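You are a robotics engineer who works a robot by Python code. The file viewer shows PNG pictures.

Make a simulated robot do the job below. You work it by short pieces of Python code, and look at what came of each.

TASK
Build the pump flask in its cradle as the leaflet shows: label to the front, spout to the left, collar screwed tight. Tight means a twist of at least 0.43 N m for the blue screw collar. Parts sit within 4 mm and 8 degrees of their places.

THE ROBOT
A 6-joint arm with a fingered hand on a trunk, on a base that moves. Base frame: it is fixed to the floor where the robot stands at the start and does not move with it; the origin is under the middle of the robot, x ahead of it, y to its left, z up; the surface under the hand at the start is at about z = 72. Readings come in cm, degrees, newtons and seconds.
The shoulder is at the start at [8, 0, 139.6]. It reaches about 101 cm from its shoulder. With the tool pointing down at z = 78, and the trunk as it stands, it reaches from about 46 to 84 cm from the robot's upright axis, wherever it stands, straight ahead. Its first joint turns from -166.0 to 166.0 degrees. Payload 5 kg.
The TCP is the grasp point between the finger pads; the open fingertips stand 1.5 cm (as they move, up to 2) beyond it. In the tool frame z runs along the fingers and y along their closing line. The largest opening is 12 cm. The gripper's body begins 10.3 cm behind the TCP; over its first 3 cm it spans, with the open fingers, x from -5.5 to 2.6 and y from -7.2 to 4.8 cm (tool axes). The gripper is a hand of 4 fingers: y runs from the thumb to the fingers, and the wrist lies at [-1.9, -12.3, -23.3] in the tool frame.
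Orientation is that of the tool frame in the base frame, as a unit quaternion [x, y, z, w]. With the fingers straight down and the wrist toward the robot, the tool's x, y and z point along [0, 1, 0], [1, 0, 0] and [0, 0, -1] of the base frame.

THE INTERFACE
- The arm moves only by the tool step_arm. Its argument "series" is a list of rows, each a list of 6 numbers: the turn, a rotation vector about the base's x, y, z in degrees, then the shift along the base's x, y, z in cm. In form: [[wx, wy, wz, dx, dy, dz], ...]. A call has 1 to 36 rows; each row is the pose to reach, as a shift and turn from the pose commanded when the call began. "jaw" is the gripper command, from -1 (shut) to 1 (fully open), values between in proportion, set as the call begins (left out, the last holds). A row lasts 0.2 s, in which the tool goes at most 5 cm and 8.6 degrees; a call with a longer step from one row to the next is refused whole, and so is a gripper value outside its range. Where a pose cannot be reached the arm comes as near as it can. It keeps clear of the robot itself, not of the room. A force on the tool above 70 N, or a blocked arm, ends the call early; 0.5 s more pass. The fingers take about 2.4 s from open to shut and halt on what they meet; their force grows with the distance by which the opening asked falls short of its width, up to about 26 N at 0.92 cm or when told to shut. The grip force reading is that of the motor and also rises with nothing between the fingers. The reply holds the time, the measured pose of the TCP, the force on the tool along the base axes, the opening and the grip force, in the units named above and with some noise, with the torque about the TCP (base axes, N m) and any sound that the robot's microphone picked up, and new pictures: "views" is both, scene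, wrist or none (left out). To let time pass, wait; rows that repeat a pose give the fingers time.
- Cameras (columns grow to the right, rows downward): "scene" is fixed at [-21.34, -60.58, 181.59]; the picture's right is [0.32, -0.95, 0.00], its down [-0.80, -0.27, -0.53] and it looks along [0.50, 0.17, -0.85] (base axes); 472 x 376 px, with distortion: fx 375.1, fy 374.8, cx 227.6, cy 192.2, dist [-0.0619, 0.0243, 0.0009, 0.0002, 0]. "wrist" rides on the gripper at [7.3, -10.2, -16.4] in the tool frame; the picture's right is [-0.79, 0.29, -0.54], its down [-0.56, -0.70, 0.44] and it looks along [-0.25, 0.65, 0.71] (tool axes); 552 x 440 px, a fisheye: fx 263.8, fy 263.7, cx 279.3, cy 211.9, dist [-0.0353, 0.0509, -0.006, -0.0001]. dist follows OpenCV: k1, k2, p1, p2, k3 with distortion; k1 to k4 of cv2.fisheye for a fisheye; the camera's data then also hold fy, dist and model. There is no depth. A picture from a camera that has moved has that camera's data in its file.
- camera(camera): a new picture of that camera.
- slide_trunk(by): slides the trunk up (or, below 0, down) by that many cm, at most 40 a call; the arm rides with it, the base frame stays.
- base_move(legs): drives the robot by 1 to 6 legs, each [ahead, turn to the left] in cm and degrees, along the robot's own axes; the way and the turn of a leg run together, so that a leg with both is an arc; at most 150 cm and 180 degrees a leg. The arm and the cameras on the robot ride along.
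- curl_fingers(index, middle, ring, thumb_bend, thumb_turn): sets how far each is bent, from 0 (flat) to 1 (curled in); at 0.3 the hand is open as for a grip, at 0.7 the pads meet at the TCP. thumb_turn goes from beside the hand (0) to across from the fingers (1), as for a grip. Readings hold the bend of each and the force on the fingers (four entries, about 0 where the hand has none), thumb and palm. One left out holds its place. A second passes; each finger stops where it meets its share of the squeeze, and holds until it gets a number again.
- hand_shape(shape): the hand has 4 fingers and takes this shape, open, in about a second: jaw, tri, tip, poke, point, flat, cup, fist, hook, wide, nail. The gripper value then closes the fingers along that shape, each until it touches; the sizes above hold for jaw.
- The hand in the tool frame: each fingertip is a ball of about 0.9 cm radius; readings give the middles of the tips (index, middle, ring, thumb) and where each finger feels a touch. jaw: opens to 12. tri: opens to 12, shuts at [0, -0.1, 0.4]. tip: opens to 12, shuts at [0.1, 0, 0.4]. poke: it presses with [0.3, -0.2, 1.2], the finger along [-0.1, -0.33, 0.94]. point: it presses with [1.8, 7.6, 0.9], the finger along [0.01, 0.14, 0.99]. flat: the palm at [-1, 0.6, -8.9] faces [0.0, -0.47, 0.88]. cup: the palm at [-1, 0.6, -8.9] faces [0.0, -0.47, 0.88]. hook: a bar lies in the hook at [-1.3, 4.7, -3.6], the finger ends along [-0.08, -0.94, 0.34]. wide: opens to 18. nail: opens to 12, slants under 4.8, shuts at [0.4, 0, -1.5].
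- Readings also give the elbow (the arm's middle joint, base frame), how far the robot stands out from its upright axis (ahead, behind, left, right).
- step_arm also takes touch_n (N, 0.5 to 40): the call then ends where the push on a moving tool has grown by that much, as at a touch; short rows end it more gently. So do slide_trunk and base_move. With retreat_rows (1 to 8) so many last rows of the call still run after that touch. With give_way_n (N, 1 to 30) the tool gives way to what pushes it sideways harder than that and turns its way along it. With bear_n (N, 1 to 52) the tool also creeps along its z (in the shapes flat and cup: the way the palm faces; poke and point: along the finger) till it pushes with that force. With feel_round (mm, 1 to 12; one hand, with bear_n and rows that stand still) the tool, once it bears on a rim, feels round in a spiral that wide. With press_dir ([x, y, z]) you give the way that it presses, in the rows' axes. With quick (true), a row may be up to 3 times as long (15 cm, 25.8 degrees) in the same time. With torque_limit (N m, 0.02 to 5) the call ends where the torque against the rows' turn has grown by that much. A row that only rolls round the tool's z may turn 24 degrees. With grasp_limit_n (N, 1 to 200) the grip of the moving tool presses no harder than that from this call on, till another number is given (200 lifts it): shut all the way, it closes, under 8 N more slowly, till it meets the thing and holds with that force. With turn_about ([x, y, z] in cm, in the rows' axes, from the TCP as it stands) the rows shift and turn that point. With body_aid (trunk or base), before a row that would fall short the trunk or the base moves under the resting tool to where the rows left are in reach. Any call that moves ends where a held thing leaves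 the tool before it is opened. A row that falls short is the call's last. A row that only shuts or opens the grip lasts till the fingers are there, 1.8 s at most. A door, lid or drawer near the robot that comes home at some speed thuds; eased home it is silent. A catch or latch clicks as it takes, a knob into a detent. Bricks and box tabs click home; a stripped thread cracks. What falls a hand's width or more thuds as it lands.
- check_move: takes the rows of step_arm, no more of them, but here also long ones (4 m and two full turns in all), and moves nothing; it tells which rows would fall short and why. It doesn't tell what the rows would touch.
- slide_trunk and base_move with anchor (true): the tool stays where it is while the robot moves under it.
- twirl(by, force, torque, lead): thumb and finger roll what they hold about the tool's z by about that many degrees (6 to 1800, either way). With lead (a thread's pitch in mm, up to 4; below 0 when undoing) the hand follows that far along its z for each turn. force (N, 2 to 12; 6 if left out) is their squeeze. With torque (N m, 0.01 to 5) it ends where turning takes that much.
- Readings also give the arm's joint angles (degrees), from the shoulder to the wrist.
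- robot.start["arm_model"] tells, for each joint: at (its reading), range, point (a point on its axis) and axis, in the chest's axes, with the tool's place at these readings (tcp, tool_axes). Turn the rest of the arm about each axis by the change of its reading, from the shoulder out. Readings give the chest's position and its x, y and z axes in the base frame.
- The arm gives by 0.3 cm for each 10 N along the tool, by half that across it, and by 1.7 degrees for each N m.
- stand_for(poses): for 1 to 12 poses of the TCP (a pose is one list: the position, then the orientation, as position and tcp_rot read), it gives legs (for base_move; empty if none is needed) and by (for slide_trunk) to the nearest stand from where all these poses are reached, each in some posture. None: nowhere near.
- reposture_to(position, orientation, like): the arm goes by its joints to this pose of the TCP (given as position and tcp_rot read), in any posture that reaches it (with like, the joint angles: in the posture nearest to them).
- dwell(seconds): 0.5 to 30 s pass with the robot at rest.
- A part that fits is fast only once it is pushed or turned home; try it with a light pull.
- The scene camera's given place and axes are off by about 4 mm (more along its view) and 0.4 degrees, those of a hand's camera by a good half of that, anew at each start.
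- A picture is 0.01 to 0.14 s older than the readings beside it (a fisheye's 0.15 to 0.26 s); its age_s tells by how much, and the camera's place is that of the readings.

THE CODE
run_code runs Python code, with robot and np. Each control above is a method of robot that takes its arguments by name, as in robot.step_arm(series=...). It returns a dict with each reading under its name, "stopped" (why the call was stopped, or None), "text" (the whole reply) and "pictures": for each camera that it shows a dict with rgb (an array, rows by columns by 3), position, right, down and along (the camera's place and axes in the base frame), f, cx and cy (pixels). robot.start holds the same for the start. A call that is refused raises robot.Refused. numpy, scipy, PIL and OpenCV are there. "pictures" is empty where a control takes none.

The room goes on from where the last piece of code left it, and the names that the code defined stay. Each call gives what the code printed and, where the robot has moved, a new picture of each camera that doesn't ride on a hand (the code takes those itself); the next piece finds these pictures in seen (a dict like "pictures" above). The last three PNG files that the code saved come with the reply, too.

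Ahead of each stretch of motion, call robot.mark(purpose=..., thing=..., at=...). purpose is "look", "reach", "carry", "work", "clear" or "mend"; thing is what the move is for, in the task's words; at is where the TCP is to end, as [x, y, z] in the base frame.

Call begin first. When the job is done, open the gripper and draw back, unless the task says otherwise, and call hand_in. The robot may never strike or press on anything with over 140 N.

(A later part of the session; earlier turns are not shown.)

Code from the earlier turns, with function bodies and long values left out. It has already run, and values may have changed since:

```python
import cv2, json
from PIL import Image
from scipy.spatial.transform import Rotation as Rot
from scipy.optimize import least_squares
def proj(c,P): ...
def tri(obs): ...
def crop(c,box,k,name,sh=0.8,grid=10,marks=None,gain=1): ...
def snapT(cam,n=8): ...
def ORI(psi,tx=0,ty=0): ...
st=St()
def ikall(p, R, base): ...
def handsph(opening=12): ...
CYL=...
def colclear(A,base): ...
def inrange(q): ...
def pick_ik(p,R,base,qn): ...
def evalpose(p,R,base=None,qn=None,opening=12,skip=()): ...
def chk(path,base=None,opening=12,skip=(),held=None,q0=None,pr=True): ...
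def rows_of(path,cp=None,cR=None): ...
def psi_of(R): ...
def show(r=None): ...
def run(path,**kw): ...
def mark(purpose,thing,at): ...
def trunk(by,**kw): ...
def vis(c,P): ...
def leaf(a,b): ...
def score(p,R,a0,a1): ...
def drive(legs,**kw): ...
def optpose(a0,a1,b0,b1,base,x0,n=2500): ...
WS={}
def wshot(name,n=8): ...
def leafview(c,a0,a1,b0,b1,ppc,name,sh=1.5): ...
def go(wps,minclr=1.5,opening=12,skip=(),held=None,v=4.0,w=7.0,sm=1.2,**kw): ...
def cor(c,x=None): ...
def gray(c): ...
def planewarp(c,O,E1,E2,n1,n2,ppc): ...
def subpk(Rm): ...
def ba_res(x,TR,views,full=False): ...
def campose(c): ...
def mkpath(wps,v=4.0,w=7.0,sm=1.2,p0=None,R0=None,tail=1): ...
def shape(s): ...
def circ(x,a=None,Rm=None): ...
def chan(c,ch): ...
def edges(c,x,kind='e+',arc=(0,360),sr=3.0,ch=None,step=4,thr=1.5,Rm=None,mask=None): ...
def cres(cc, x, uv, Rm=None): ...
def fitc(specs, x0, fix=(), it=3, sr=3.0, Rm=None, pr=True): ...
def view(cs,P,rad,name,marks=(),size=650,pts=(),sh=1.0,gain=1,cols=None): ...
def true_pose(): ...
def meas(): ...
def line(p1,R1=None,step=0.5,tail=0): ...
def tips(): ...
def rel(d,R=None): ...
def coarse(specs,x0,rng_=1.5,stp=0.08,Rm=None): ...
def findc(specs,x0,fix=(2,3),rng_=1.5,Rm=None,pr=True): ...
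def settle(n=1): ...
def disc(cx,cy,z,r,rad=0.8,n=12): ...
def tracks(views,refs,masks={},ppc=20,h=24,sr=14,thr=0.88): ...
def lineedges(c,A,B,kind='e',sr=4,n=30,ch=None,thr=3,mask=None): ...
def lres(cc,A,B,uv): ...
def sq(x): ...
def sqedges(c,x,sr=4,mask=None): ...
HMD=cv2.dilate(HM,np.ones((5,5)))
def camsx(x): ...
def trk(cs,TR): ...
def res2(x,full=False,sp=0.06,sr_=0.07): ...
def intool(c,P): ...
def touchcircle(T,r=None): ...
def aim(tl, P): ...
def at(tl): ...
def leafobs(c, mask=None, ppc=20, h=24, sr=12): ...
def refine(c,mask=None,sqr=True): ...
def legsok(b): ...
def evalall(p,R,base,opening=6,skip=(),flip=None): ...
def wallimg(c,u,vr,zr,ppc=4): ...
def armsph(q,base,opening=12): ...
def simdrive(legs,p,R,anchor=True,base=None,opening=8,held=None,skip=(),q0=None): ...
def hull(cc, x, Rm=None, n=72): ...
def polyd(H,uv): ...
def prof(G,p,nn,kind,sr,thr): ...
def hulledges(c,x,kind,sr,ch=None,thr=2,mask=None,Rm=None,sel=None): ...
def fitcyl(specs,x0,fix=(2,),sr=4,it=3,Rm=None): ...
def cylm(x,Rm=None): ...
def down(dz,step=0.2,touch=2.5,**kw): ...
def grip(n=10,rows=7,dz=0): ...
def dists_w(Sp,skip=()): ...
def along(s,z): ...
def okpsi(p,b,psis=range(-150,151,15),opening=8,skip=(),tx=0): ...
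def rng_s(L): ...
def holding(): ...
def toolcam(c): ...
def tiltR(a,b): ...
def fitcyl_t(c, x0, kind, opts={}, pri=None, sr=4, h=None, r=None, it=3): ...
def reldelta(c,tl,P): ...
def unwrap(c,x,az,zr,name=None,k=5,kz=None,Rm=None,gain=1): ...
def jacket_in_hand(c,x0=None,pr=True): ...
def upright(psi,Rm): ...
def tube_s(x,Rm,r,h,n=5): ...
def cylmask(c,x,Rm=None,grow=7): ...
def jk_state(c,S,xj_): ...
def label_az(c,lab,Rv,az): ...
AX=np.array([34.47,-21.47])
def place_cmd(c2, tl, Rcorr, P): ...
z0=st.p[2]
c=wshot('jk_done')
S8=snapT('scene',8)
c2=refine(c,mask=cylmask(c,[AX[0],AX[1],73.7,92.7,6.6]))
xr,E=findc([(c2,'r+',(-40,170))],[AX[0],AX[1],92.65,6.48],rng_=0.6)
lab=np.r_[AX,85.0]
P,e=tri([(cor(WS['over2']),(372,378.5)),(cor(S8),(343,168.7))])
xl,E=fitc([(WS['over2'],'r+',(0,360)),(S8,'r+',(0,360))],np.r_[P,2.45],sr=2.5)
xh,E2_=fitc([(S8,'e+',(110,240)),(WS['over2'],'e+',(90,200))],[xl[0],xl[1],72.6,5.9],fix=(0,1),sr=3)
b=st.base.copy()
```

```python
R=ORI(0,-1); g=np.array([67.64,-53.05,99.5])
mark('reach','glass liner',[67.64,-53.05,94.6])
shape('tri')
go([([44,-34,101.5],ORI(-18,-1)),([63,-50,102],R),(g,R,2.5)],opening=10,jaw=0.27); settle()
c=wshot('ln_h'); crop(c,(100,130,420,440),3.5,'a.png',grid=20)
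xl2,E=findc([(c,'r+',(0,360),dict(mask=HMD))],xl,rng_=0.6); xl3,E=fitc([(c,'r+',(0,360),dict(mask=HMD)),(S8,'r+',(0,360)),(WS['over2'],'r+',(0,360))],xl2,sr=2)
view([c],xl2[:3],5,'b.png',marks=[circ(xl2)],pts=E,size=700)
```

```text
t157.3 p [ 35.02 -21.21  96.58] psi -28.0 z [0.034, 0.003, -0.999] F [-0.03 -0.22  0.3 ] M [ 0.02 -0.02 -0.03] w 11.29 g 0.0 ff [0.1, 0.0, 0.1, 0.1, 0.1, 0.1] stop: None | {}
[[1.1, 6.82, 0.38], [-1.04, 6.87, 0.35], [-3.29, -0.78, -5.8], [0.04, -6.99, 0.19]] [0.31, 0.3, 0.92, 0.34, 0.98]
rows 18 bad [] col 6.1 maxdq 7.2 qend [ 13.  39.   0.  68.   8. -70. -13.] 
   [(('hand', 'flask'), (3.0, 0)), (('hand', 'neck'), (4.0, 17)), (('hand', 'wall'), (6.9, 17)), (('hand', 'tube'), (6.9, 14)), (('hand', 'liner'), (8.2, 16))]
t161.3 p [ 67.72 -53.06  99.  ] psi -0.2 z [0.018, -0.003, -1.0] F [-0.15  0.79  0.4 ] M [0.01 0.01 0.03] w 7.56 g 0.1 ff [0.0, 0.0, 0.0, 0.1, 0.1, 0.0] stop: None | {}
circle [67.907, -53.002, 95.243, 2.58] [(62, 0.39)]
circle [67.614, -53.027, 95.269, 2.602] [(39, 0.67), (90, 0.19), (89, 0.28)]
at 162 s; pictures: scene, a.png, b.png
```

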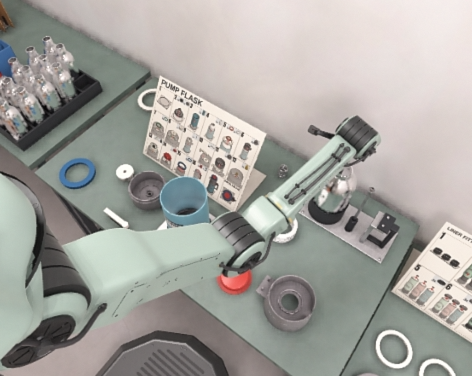

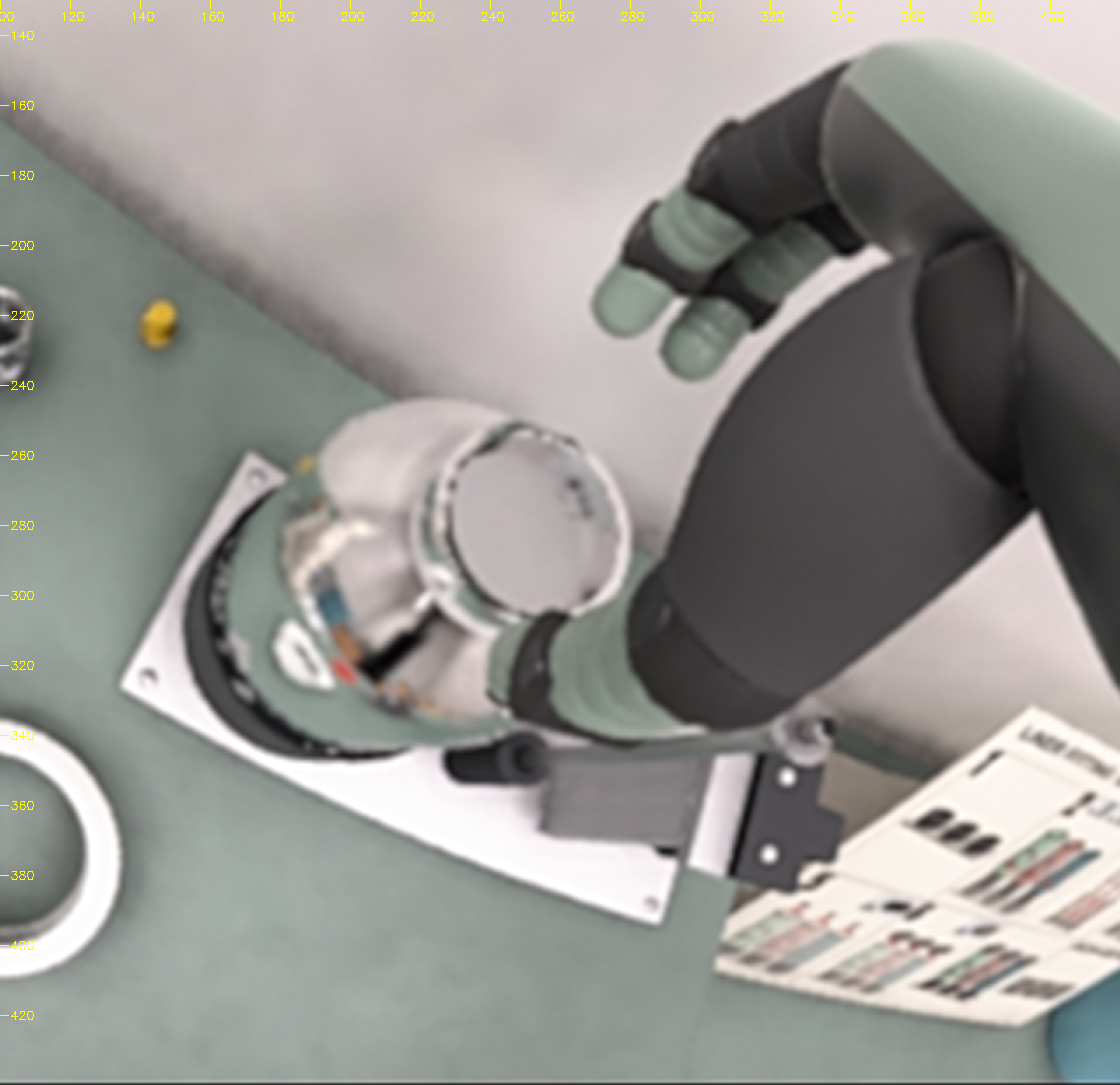

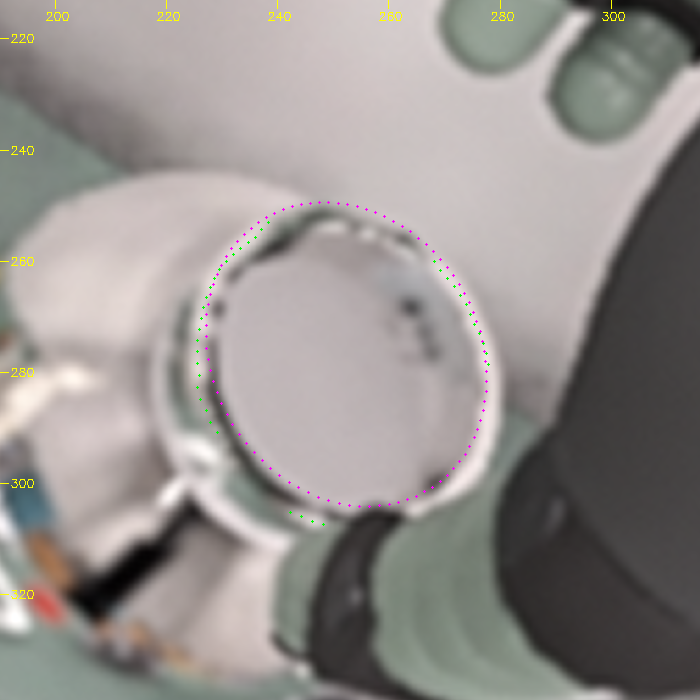

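```python
c=WS['ln_h']; d=reldelta(c,[0,-0.1,-0.7],[67.7,-53.05,95.25]); print(d)
run(mkpath([rel([d[0],d[1],d[2]+2.5]),rel(d)],v=1.6,sm=0.8))
grip(14,rows=7); print(touchcircle(st.r['touch']))
wshot('ln_c')
```

```text
[-0.01  0.03 -4.46]
t163.2 p [ 67.66 -53.09  94.42] psi 0.2 z [0.013, -0.002, -1.0] F [0.7  0.12 0.4 ] M [-0.02 -0.02 -0.01] w 7.56 g 0.1 ff [0.0, 0.0, 0.0, 0.0, 0.0, 0.0] stop: None | {}
t165.8 p [ 67.73 -53.02  94.43] psi 0.2 z [0.016, -0.005, -1.0] F [0.23 0.92 1.5 ] M [-0.01 -0.1   0.01] w 4.98 g 4.7 ff [2.1, 3.1, 0.0, 0.0, 4.3, 0.0] stop: None | {}
tips tool [[1.11, 3.06, 0.45], [-1.2, 3.3, 0.45], [-3.29, -0.63, -6.99], [-0.04, -3.77, 0.35]]
tips world [[70.78, -51.91, 94.06], [71.03, -54.22, 94.07], [66.98, -56.29, 101.45], [63.95, -53.08, 94.04]]
touch [[0.93, 2.42, 0.64], [-0.66, 3.16, 1.47], None, [0.01, -3.07, 0.65]] meanF [-0.12, -0.09, 0.67]
[-1.19 -0.05  3.25]
at 166 s; pictures: scene
```

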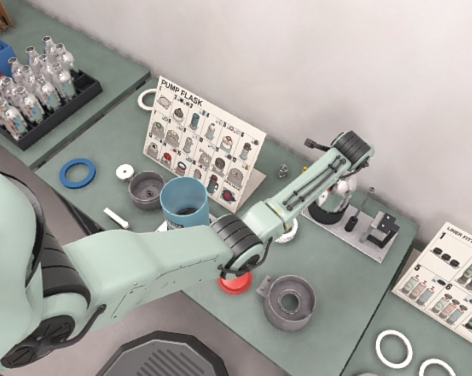

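```python
mark('mend','glass liner',st.cp+[0,0,0.45])
run([rel([0,0,0]),rel([0,0,0.2]),rel([-0.1,0,0.45])],jaw=0.03)
grip(14,rows=5); print(touchcircle(st.r['touch']))
wshot('ln_c')
```

```text
t167.7 p [ 67.61 -53.07  94.89] psi 0.0 z [0.015, -0.003, -1.0] F [-0.06  0.51 -0.7 ] M [-0.03 -0.02  0.01] w 6.18 g 0.0 ff [0.0, 0.1, 0.0, 0.0, 0.0, 0.1] stop: None | {}
t169.6 p [ 67.61 -53.07  94.89] psi 0.0 z [0.015, -0.003, -1.0] F [-0.44  0.07 -0.4 ] M [0.   0.02 0.  ] w 4.63 g 13.8 ff [6.6, 6.9, 0.1, 0.1, 14.1, 0.0] stop: None | {}
tips tool [[1.14, 2.99, 0.48], [-1.05, 3.22, 0.49], [-3.33, -0.68, -7.54], [0.0, -3.5, 0.44]]
tips world [[70.59, -51.9, 94.49], [70.82, -54.09, 94.49], [66.81, -56.35, 102.47], [64.1, -53.05, 94.44]]
touch [[0.81, 2.4, 0.51], [-0.97, 2.62, 0.48], None, [0.01, -2.74, 0.41]] meanF [-0.21, 0.14, 0.09]
[-0.4  -0.04  2.73]
at 170 s; pictures: scene
```

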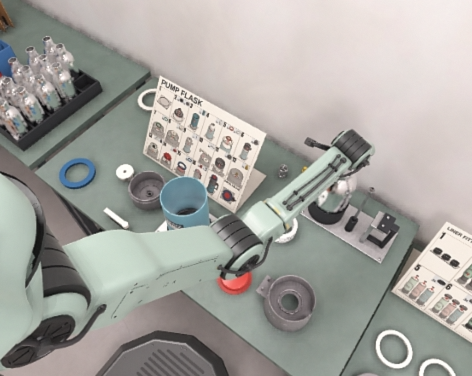

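```python
mark('carry','glass liner',[34.47,-21.5,97])
run([rel([0,0,z]) for z in(0.2,0.6,1.1,1.7,2.2,2.5,2.5,2.5,2.5)],grasp_limit_n=18); tips(); holding(); print(st.r.get('mean force'))
c=wshot('ln_l'); view([WS['ln_c'],c],[67.6,-53,93],9,'a.png',size=700)
```

```text
t171.5 p [ 67.73 -53.09  97.35] psi 0.2 z [0.014, -0.001, -1.0] F [ 0.48  0.47 -3.4 ] M [-0.01 -0.01  0.01] w 4.48 g 17.7 ff [8.7, 8.9, 0.1, 0.1, 16.9, 0.0] stop: None | {}
tips tool [[1.22, 3.08, 0.51], [-1.05, 3.22, 0.49], [-3.25, -0.4, -7.83], [-0.04, -3.5, 0.4]]
tips world [[70.81, -51.84, 96.95], [70.95, -54.1, 96.98], [67.21, -56.3, 105.25], [64.23, -53.11, 96.97]]
touch [[0.88, 2.44, 0.48], [-0.88, 2.6, 0.51], None, [-0.02, -2.81, 0.41]] w 4.48 ff [8.7, 8.9, 0.1, 0.1, 16.9, 0.0]
[-0.34, 0.06, -3.88]
at 172 s; pictures: scene, a.png
```

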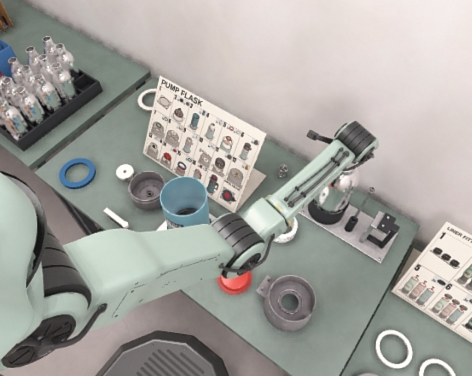

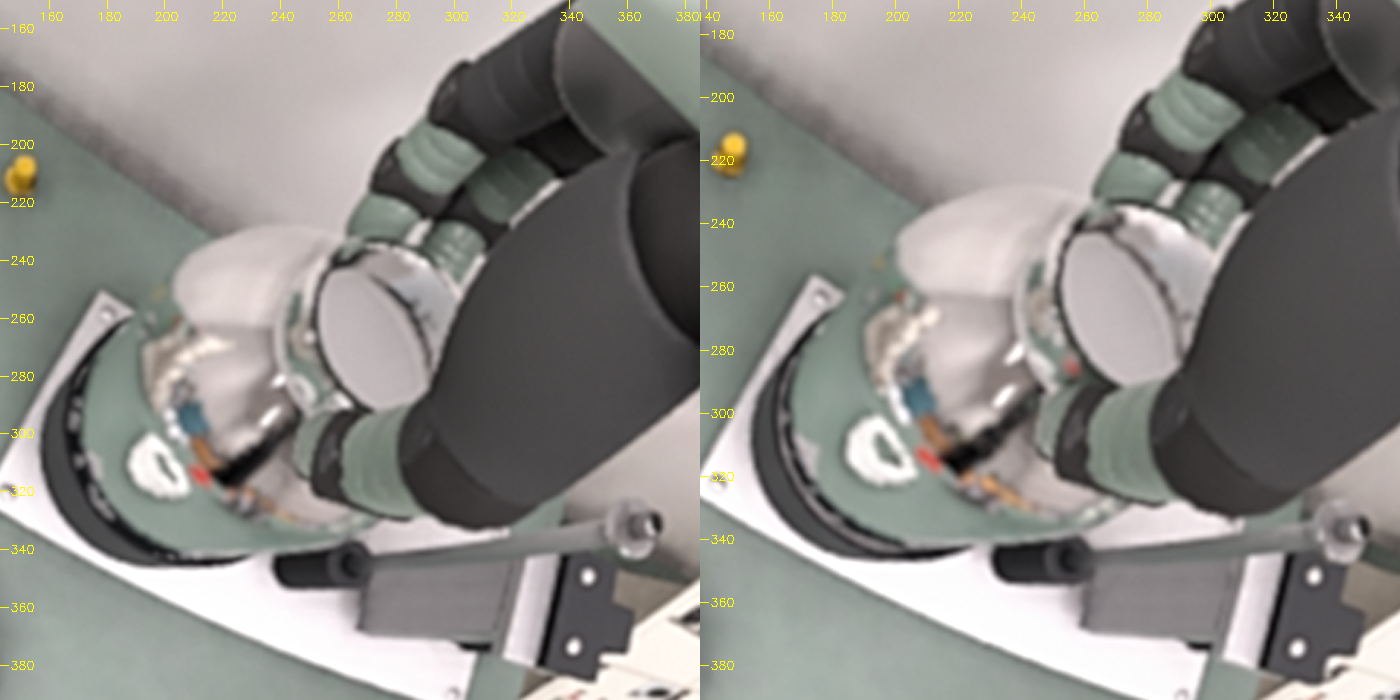

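```python
CYL.pop('liner');CYL.pop('neck'); CYL['holder']=[67.64,-53.05,6,78.5]
trunk(9.8); holding()
LIN=[[ -0.15,-0.1,z,5.6] for z in np.linspace(6.5,17.2,6)]+disc(-0.15,-0.1,21.3,4.5,rad=1.2)
R=ORI(8,-1); g=np.r_[AX,117.2]-R@np.array([-0.15,-0.1,0])
go([([56,-48,113],ORI(3,-1)),([46,-36,117.4],ORI(6,-1)),(g,R,2.2)],opening=6,held=LIN,v=2.8,sm=1.8,minclr=1.2); settle(); holding()
c=wshot('ln_p'); S9=snapT('scene',8); crop(c,(100,170,350,420),4.5,'b.png',grid=20); crop(S9,(110,110,250,270),6,'a.png')
```

```text
t173.3 p [ 67.79 -53.06 107.11] psi 0.0 z [0.014, -0.001, -1.0] F [-0.19  0.25 -3.7 ] M [-0.02 -0.01 -0.01] w 4.48 g 17.6 ff [8.6, 8.8, 0.0, 0.0, 16.9, 0.0] stop: None | {}
[-13.52 -41.19   0.   155.74]
touch [[0.84, 2.53, 0.45], [-0.93, 2.61, 0.48], None, [0.0, -2.77, 0.51]] w 4.48 ff [8.6, 8.8, 0.0, 0.0, 16.9, 0.0]
rows 26 bad [] col 6.4 maxdq 6.4 qend [ -30.    6.    0.  136.  -14. -106.   14.] 
   [(('held', 'flask'), (1.6, 20)), (('held', 'tube'), (2.2, 0)), (('held', 'holder'), (5.9, 0)), (('held', 'handle'), (6.7, 0)), (('hand', 'wall'), (8.0, 0))]
t178.9 p [ 34.59 -21.36 117.29] psi 7.9 z [0.019, -0.003, -1.0] F [ 0.89  0.5  -4.2 ] M [ 0.    0.03 -0.03] w 4.46 g 18.3 ff [8.7, 9.1, 0.0, 0.0, 16.6, 0.0] stop: None | {}
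touch [[0.92, 2.51, 0.38], [-0.82, 2.6, 0.57], None, [0.0, -2.78, 0.44]] w 4.46 ff [8.6, 9.0, 0.0, 0.0, 16.8, 0.0]
at 179 s; pictures: scene, b.png, a.png
```

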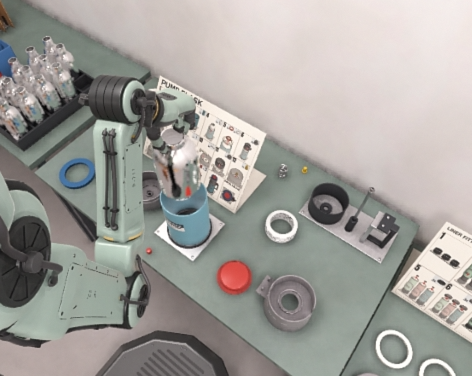

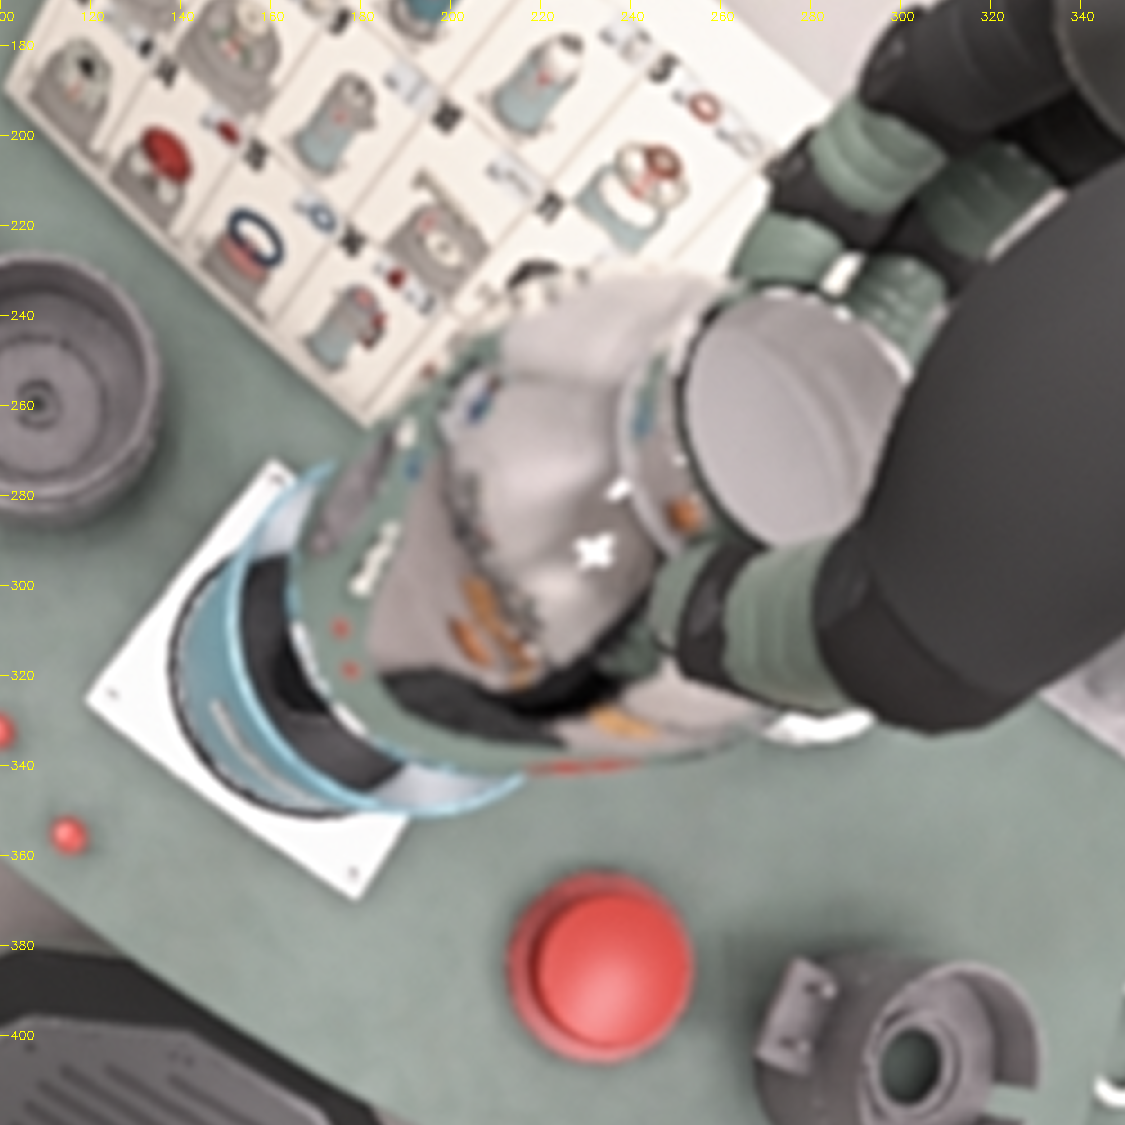

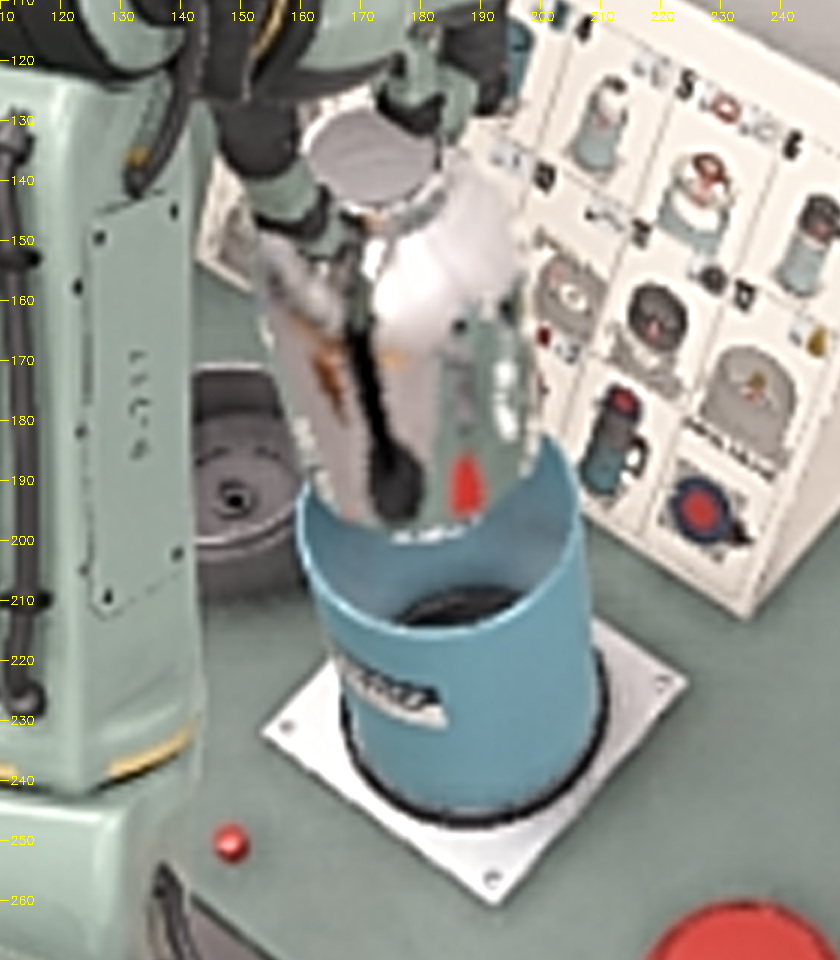

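```python
def revhull(cc,top,ax,prof_):
    Rv=Rot.align_vectors([ax],[[0,0,1]])[0].as_matrix()
    Q=np.concatenate([proj(cc,circ(np.r_[top-ax*d,r],None,Rv)) for d,r in prof_]); return Q[cv2.convexHull(Q.astype(np.float32),returnPoints=False)[:,0]]
def densify(H,n=90):
    H2=np.r_[H,H[:1]]; d=np.r_[0,np.cumsum(np.linalg.norm(np.diff(H2,axis=0),axis=1))]; s=np.linspace(0,d[-1],n,endpoint=False); return np.stack([np.interp(s,d,H2[:,k]) for k in(0,1)],-1)
PROF=[(2.2,3.4),(3.5,4.4),(5,5.05),(7,5.5),(19.5,5.5),(21,5.0),(22.2,3.8),(22.7,2)]
c2=refine(WS['ln_p'],sqr=True,mask=cylmask(WS['ln_p'],[AX[0],AX[1],73,116,6.8])); p,R=campose(c2); top=p+R@np.array([-0.15,-0.1,-0.33]); print(top)
xr,E=findc([(c2,'r+',(80,230))],[AX[0],AX[1],92.7,6.46],rng_=0.5)
ax=np.array([0,0,1.])
view([c2,S9],top-[0,0,12],13,'a.png',size=750,pts=[(c2,densify(revhull(cor(c2),top,ax,PROF))),(S9,densify(revhull(cor(S9),top,ax,PROF)))],marks=[circ(np.r_[top,2.6])],sh=0.7)
```

```text
refine n 59 [0, 7, 30, 27] shift [-0.02 -0.1   0.06] rot [ 0.14 -0.08  0.03] rms 0.47
[ 34.49 -21.53 117.67]
circle [34.488, -21.539, 92.7, 6.46] [(30, 0.03)]
at 179 s; pictures: a.png
```

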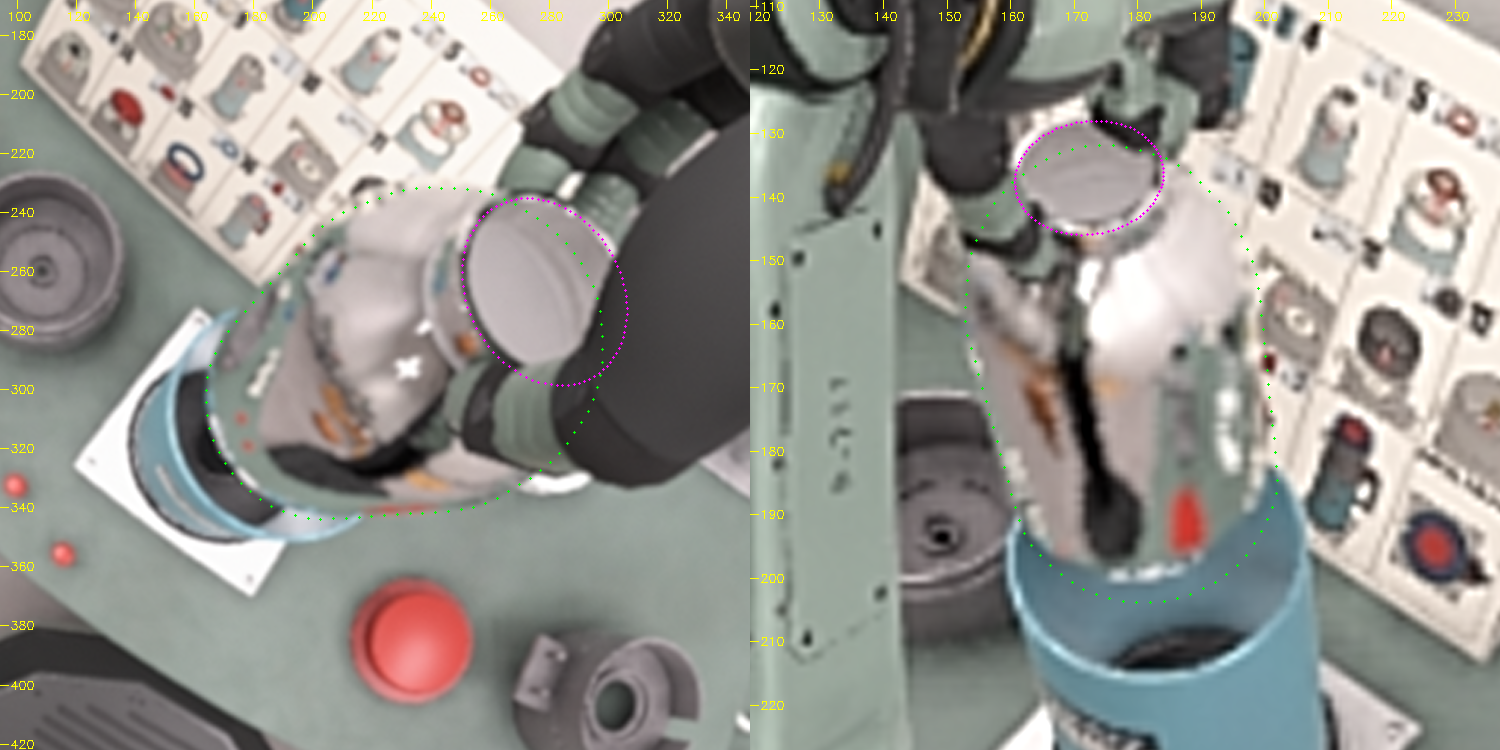

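```python
def lprof(r,L,hb):
    return [(2.2,3.4),(3.5,4.3),(5,4.95),(7.5,r)]+[(L+hb*np.sin(t),max(0.3,r*np.cos(t))) for t in np.radians(np.arange(0,91,10))]
def lin_edges(c,top,ax,pf,sel,sr):
    P=densify(revhull(cor(c),top,ax,pf),140); T=np.roll(P,-1,0)-np.roll(P,1,0); T/=np.linalg.norm(T,axis=1)[:,None]; N=np.stack([T[:,1],-T[:,0]],-1); N*=np.sign(((P-P.mean(0))*N).sum(1))[:,None]
    out=[]
    for p,n in zip(P,N):
        ch=sel(p)
        if ch is None: continue
        e=prof(chan(c,ch[0]),p,n,ch[1],sr,2)
        if e is not None: out.append(e)
    return np.array(out)
T_=[-1,0.3,0.7]
selS=lambda p:(T_,'e+') if (p[1]>186 and p[0]>163) else ([.33,.33,.33],'e') if (160<p[1]<188 and p[0]<165) else ([.33,.33,.33],'e+') if (152<p[1]<180 and p[0]>190) else None
selW=lambda p:([.33,.33,.33],'e') if (p[0]<215 and p[1]>275) else ([1,-1,0],'e-') if (218<p[0]<240 and p[1]>330) else None
y=np.array([-0.01,0.015,5.35,17.5,4.8])
for k in range(3):
    ax=np.array([-y[0],-y[1],1.]);ax/=np.linalg.norm(ax); E=[(S9,lin_edges(S9,top,ax,lprof(*y[2:]),selS,3 if k==0 else 2)),(c2,lin_edges(c2,top,ax,lprof(*y[2:]),selW,3 if k==0 else 2))]
    def f(y):
        ax=np.array([-y[0],-y[1],1.]);ax/=np.linalg.norm(ax); return np.r_[np.concatenate([polyd(revhull(cor(c),top,ax,lprof(*y[2:])),uv) for c,uv in E]),(y[3]+y[4]-22.6)/0.5]
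    y=least_squares(f,y,loss='cauchy',f_scale=0.4).x
print(y.round(4).tolist(),'foot offset',y[:2]*22)
ax=np.array([-y[0],-y[1],1.]);ax/=np.linalg.norm(ax)
view([c2,S9],top-[0,0,15],11,'a.png',size=750,pts=[(c2,densify(revhull(cor(c2),top,ax,lprof(*y[2:])))),(S9,densify(revhull(cor(S9),top,ax,lprof(*y[2:]))))],sh=0.7)
view([S9],[67.6,-53,75],8,'b.png',size=600,gain=2.2)
```

```text
[-0.0054, 0.0152, 5.5205, 17.3801, 4.8646] foot offset [-0.12  0.33]
at 179 s; pictures: a.png, b.png
```

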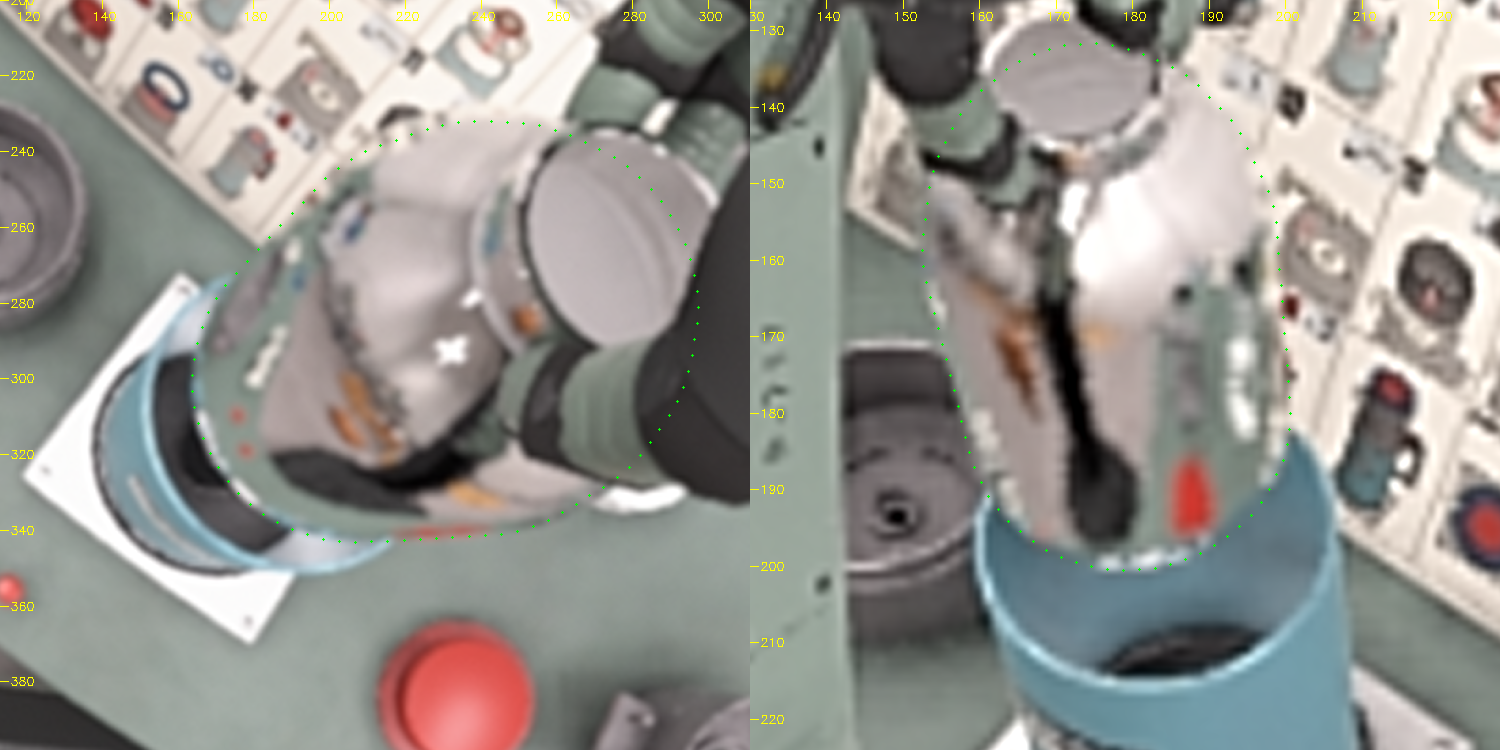

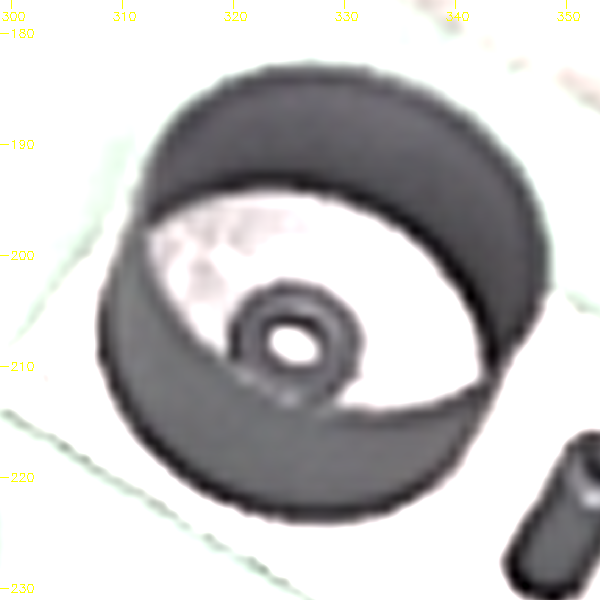

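```python
Rv=Rot.align_vectors([ax],[[0,0,1]])[0].as_matrix()
tn=np.array([-0.15,-0.1,-0.33])
a=place_cmd(c2,tn,Rv.T,[34.48,-21.5,115.5]); b=place_cmd(c2,tn,Rv.T,[34.48,-21.5,98.8])
path=mkpath([(a[0],a[1],1.2),(b[0],b[1],2.2)],sm=1.3,tail=2); chk(path,opening=6,skip=('flask',))
run(path[:5]); holding()
c=wshot('ln_p1'); S10=snapT('scene',8); c3=refine(c,sqr=True,mask=cylmask(c,[AX[0],AX[1],73,116,6.8])); p,R=campose(c3); top=p+R@tn; print(top)
def lin_tilt(c2,S,top,y0,selS,selW):
    y=np.array(y0,float)
    for k in range(3):
        ax=np.array([-y[0],-y[1],1.]);ax/=np.linalg.norm(ax); pf=lprof(5.52,17.38,4.86); E=[(S,lin_edges(S,top,ax,pf,selS,3 if k==0 else 2)),(c2,lin_edges(c2,top,ax,pf,selW,3 if k==0 else 2))]
        def f(y):
            ax=np.array([-y[0],-y[1],1.]);ax/=np.linalg.norm(ax); return np.concatenate([polyd(revhull(cor(c),top,ax,pf),uv) for c,uv in E])
        y=least_squares(f,y,loss='cauchy',f_scale=0.4).x
    print('foot offset',y*22); return y,E
y1,E=lin_tilt(c3,S10,top,[0,0],lambda p:selS(p-[0,5]),selW)
view([c3,S10],top-[0,0,15],11,'a.png',size=700,pts=E,sh=0.7)
```

```text
rows 16 bad [] col 5.1 maxdq 3.8 qend [-31.  -7.   0. 115. -15. -72.  23.] 
   [(('hand', 'leaflet'), (19.0, 13)), (('hand', 'head'), (20.2, 15)), (('hand', 'leafbase'), (23.8, 13)), (('hand', 'table'), (25.0, 13)), (('hand', 'button'), (26.6, 13))]
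t180.9 p [ 34.56 -21.08 112.8 ] psi 7.9 z [0.022, -0.009, -1.0] F [-0.38 -0.12 -3.3 ] M [0.04 0.02 0.  ] w 4.46 g 18.1 ff [8.6, 9.2, 0.1, 0.0, 16.7, 0.0] stop: None | {}
touch [[0.92, 2.52, 0.52], [-0.92, 2.68, 0.49], None, [0.03, -2.85, 0.42]] w 4.46 ff [8.6, 9.2, 0.1, 0.0, 16.7, 0.0]
refine n 85 [0, 8, 30, 30] shift [-0.06 -0.04  0.01] rot [ 0.19 -0.03  0.16] rms 0.6
[ 34.41 -21.24 113.25]
foot offset [-0.07  0.26]
at 181 s; pictures: scene, a.png
```

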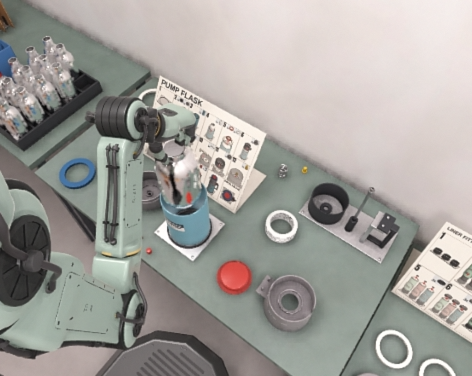

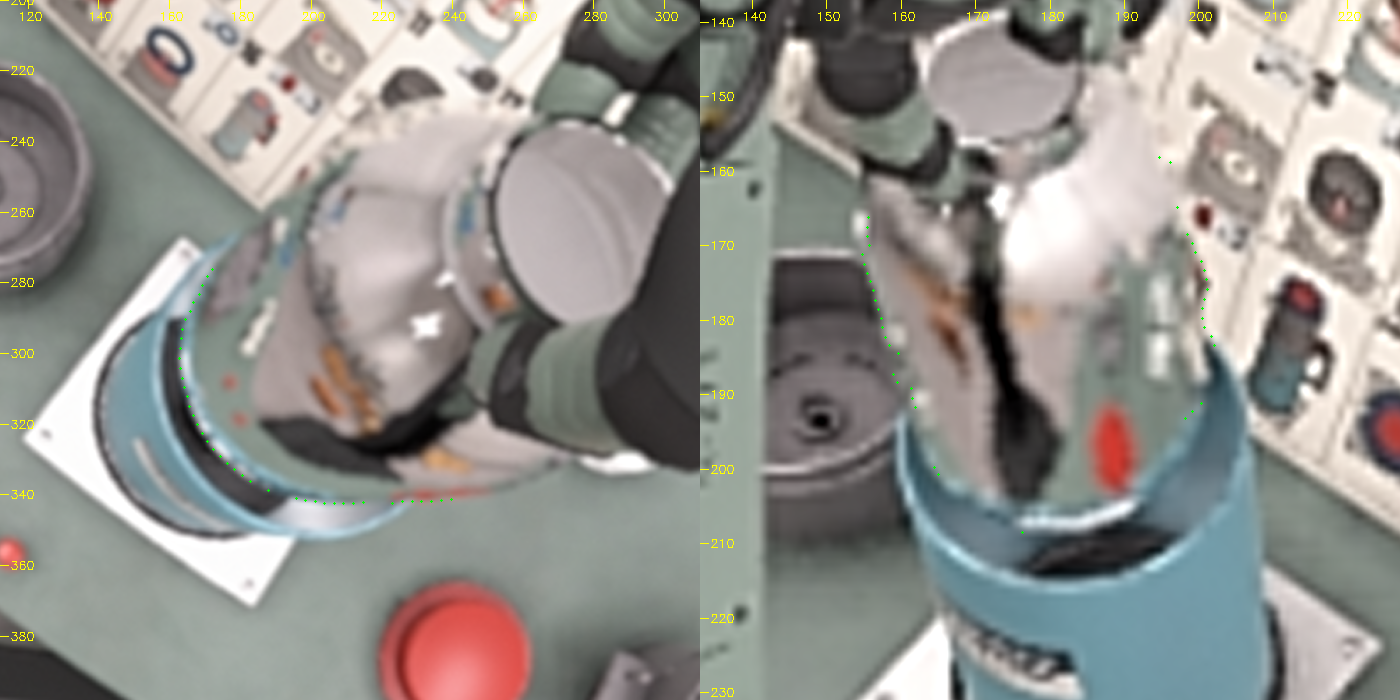

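```python
p,R=campose(c2); t_=p+R@tn; f1=(t_+np.r_[y[:2]*22,-22]-p)@R
p,R=campose(c3); t_=p+R@tn; f2=(t_+np.r_[y1*22,-22]-p)@R; print(f1,f2); ft=(f1+f2)/2
def lin_corr(c3):
    p,R=campose(c3); top=p+R@tn; foot=p+R@ft; ax=(top-foot)/np.linalg.norm(top-foot); print('top',top,'foot',foot); return Rot.align_vectors([[0,0,1]],[ax])[0].as_matrix(),top,foot
Rc,top,foot=lin_corr(c3)
a=place_cmd(c3,tn,Rc,[34.48,-21.5,111]); b=place_cmd(c3,tn,Rc,[34.48,-21.5,98.3])
run(mkpath([(a[0],a[1],1.5),(b[0],b[1],2.2)],sm=1.2,tail=3),touch_n=None) if False else run(mkpath([(a[0],a[1],1.5),(b[0],b[1],2.2)],sm=1.2,tail=3)); holding()
c=wshot('ln_p2'); S11=snapT('scene',8); c4=refine(c,sqr=True,mask=cylmask(c,[AX[0],AX[1],73,98,6.8])); Rc,top,foot=lin_corr(c4)
xr,E=findc([(c4,'r+',(70,200))],[AX[0],AX[1],92.7,6.46],rng_=0.5)
```

```text
[ 0.33 -0.58 21.66] [ 0.46 -0.58 21.66]
top [ 34.41 -21.24 113.25] foot [ 34.35 -21.04  91.25]
t183.7 p [ 34.44 -21.72  97.9 ] psi 7.9 z [0.03, -0.024, -0.999] F [-0.29 -0.09 -2.9 ] M [ 0.    0.03 -0.02] w 4.52 g 17.7 ff [8.6, 8.6, 0.0, 0.0, 16.9, 0.0] stop: None | {}
touch [[0.88, 2.48, 0.55], [-1.08, 2.6, 0.37], None, [0.01, -2.8, 0.4]] w 4.52 ff [8.6, 8.6, 0.0, 0.0, 16.9, 0.0]
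refine n 91 [0, 8, 30, 30] shift [ 0.02 -0.01 -0.01] rot [ 0.04 -0.09  0.05] rms 0.47
top [ 34.45 -21.81  98.26] foot [ 34.57 -21.91  76.26]
circle [34.5, -21.546, 92.7, 6.46] [(33, 0.13)]
at 184 s; pictures: scene
```

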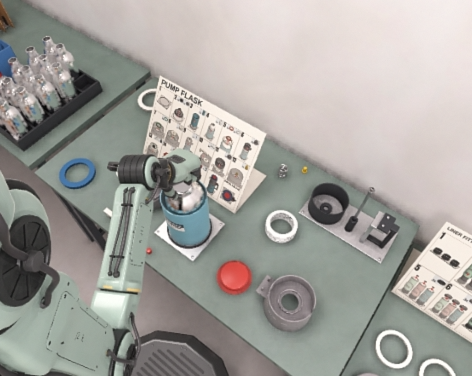

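```python
PADC=np.array([34.5,-21.46])
d=np.r_[PADC-foot[:2],-0.2]; run([rel(d*0.5),rel(d),rel(d),rel(d),rel(d)])
c=wshot('ln_p3'); c4=refine(c,sqr=True,mask=cylmask(c,[AX[0],AX[1],73,98,6.8])); Rc,top,foot=lin_corr(c4)
d=np.r_[PADC-foot[:2],0]; print(d); z0=at(tn)[2]; p0=st.cp+np.clip(d,-0.2,0.2)
run([(p0-[0,0,0.15*i],st.cR) for i in range(1,17)],touch_n=2.5); holding(); print('mouth z',top[2]+at(tn)[2]-z0)
```

```text
t184.8 p [ 34.45 -21.09  97.69] psi 7.9 z [0.028, -0.022, -0.999] F [-0.41  0.29 -4.4 ] M [ 0.04 -0.02  0.  ] w 4.52 g 18.0 ff [8.1, 9.2, 0.1, 0.0, 17.1, 0.0] stop: None | {}
refine n 85 [0, 8, 30, 30] shift [ 0.08 -0.01 -0.07] rot [ 0.05 -0.11  0.02] rms 0.48
top [ 34.3  -21.33  98.06] foot [ 34.43 -21.43  76.06]
[ 0.07 -0.03  0.  ]
t187.8 p [ 34.5  -21.09  96.52] psi 7.9 z [0.028, -0.022, -0.999] F [ 0.1   0.35 -1.6 ] M [ 0.03 -0.04 -0.01] w 4.52 g 17.7 ff [8.5, 9.1, 0.1, 0.1, 17.1, 0.0] stop: stopped in row 12: the force on the tool changed by as much as was asked; the commanded pose now lies on the row's line, as far along as the tool got | {}
touch [[0.92, 2.41, 0.55], [-0.93, 2.59, 0.36], None, [-0.1, -2.77, 0.29]] w 4.52 ff [8.5, 9.1, 0.1, 0.1, 17.1, 0.0]
mouth z 96.73702845878668
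at 188 s; pictures: scene
```

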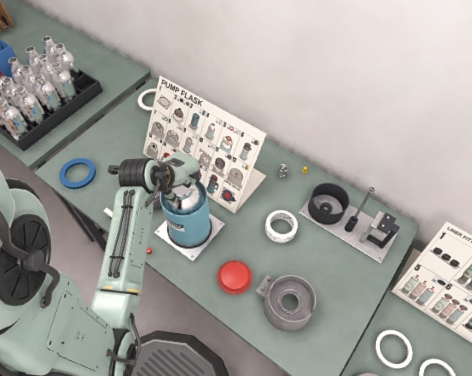

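```python
Sx=snapT('scene',24)
a=crop(cor(WS['ln_h']),(125,315,155,345),20,None,grid=5); b=crop(cor(WS['ln_h']),(270,375,300,405),20,None,grid=5)
c=crop(cor(Sx),(290,200,320,230),20,None,grid=5); d=crop(cor(Sx),(365,245,395,275),20,None,grid=5)
Image.fromarray(np.vstack([np.hstack([a,b]),np.hstack([c,d])])).save('a.png')
xo,E=fitc([(Sx,'e+',(-90,100))],[67.64,-53.05,73.2,1.9],fix=(0,1),sr=3)
xo2,E2_=fitc([(Sx,'e-',(-80,80))],[67.64,-53.05,72.4,5.6],fix=(0,1),sr=3)
xo3,E3_=fitc([(Sx,'e+',(-80,80)),(Sx,'e-',(140,220))],[67.64,-53.05,78.3,5.9],fix=(0,1),sr=3)
view([Sx],[67.64,-53.05,73],3.5,'b.png',size=800,marks=[circ(xo)],pts=E,gain=1.5,sh=1.5)
```

```text
circle [67.64, -53.05, 73.163, 2.016] [(48, 0.12)]
circle [67.64, -53.05, 72.592, 5.532] [(37, 0.12)]
circle [67.64, -53.05, 79.298, 5.888] [(40, 0.12), (19, 0.48)]
at 188 s; pictures: a.png, b.png
```

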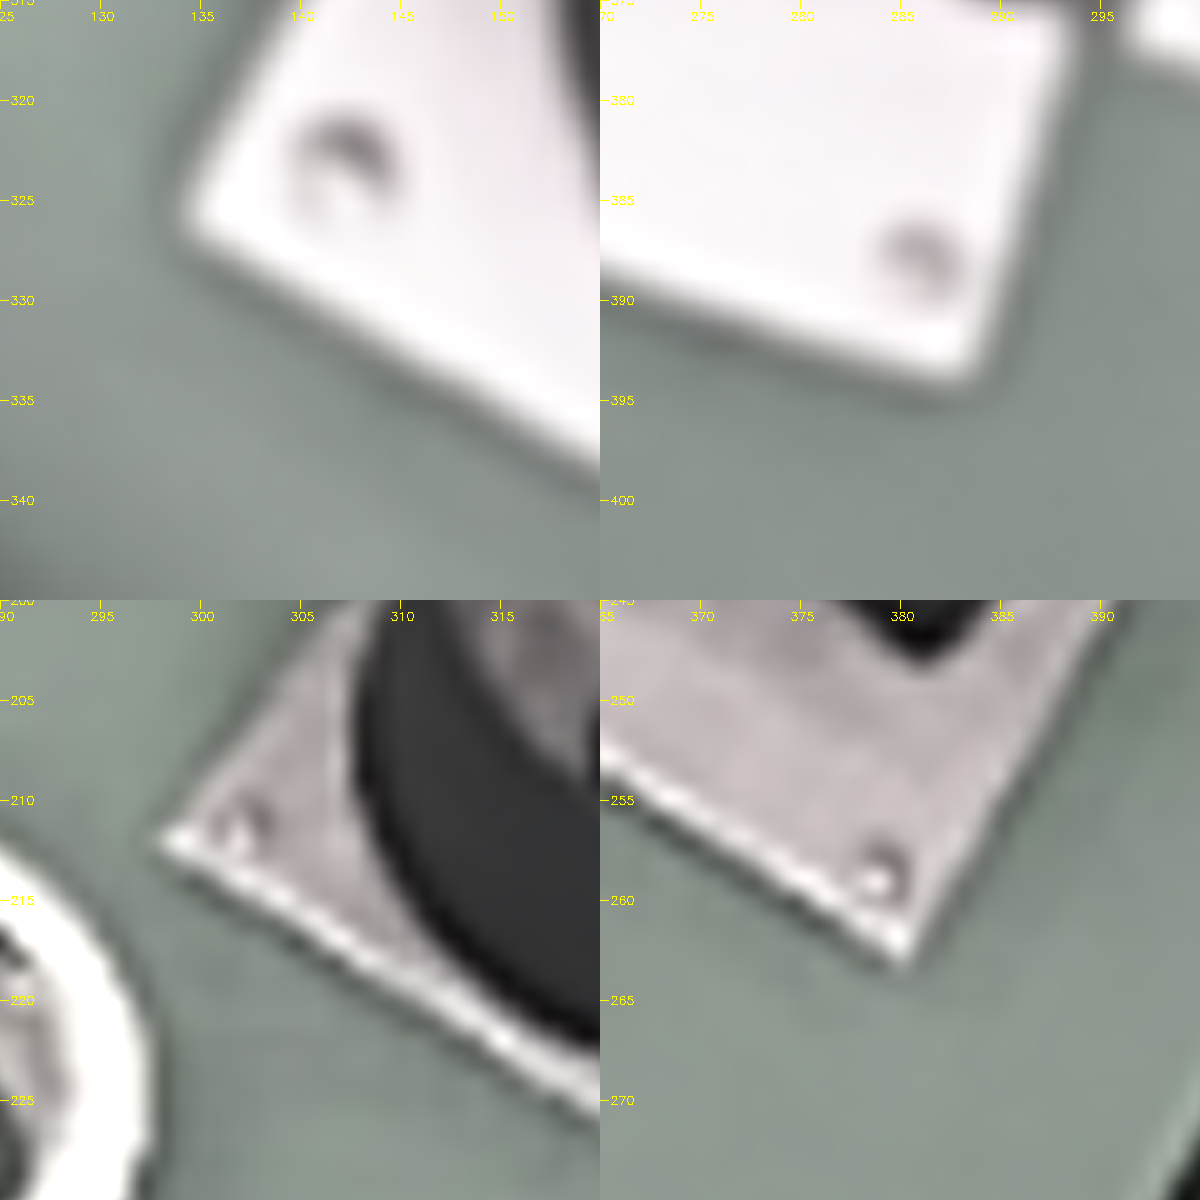

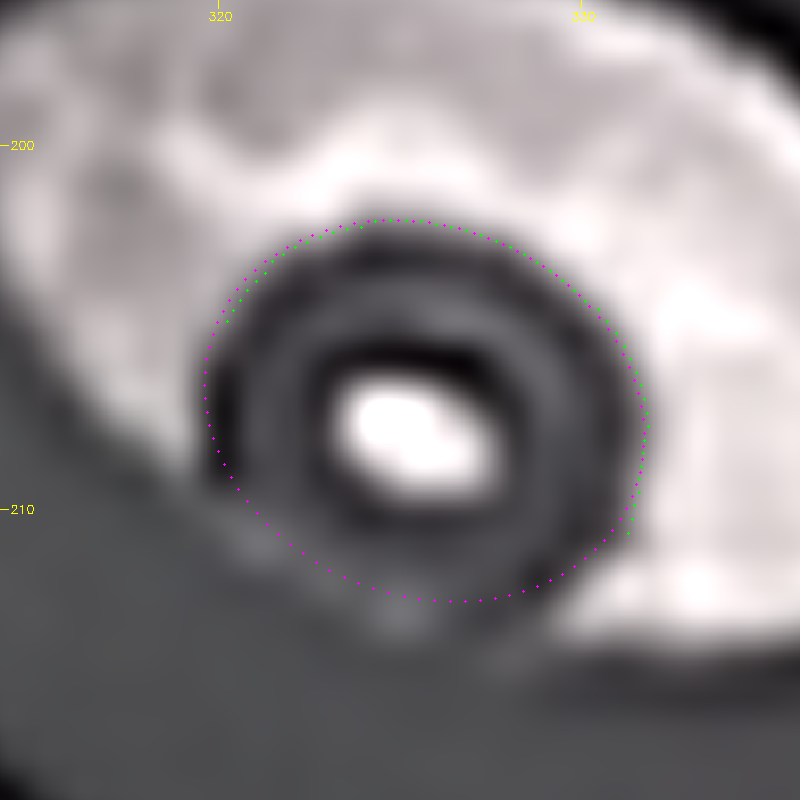

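```python
z0=at(tn)[2]; st.cp=st.p.copy()
run([rel([0,0,-0.1]),rel([0,0,-0.2]),rel([0,0,-0.25])]+[rel([0,0,-0.25])]*3); holding(); print(st.r.get('mean force'),at(tn)[2]-z0)
c=wshot('ln_p4'); c4=refine(c,sqr=True,mask=cylmask(c,[AX[0],AX[1],73,98,6.8])); Rc,top,foot=lin_corr(c4)
view([WS['ln_p3'],c],top-[0,0,4],9,'a.png',size=700)
```

```text
t189.2 p [ 34.51 -21.08  96.48] psi 8.0 z [0.031, -0.022, -0.999] F [ 0.73 -0.29  2.9 ] M [-0.    0.01 -0.01] w 4.54 g 18.0 ff [8.6, 9.4, 0.0, 0.0, 17.5, 0.1] stop: None | {}
touch [[0.91, 2.49, 0.45], [-1.0, 2.55, 0.39], None, [-0.04, -2.76, 0.37]] w 4.54 ff [8.6, 9.4, 0.0, 0.0, 17.5, 0.1]
[0.02, -0.34, 1.95] -0.04146840805728402
refine n 74 [0, 8, 30, 30] shift [-0.02 -0.08 -0.05] rot [ 0.08 -0.12  0.1 ] rms 0.47
top [ 34.45 -21.37  96.57] foot [ 34.59 -21.45  74.56]
at 189 s; pictures: scene, a.png
```

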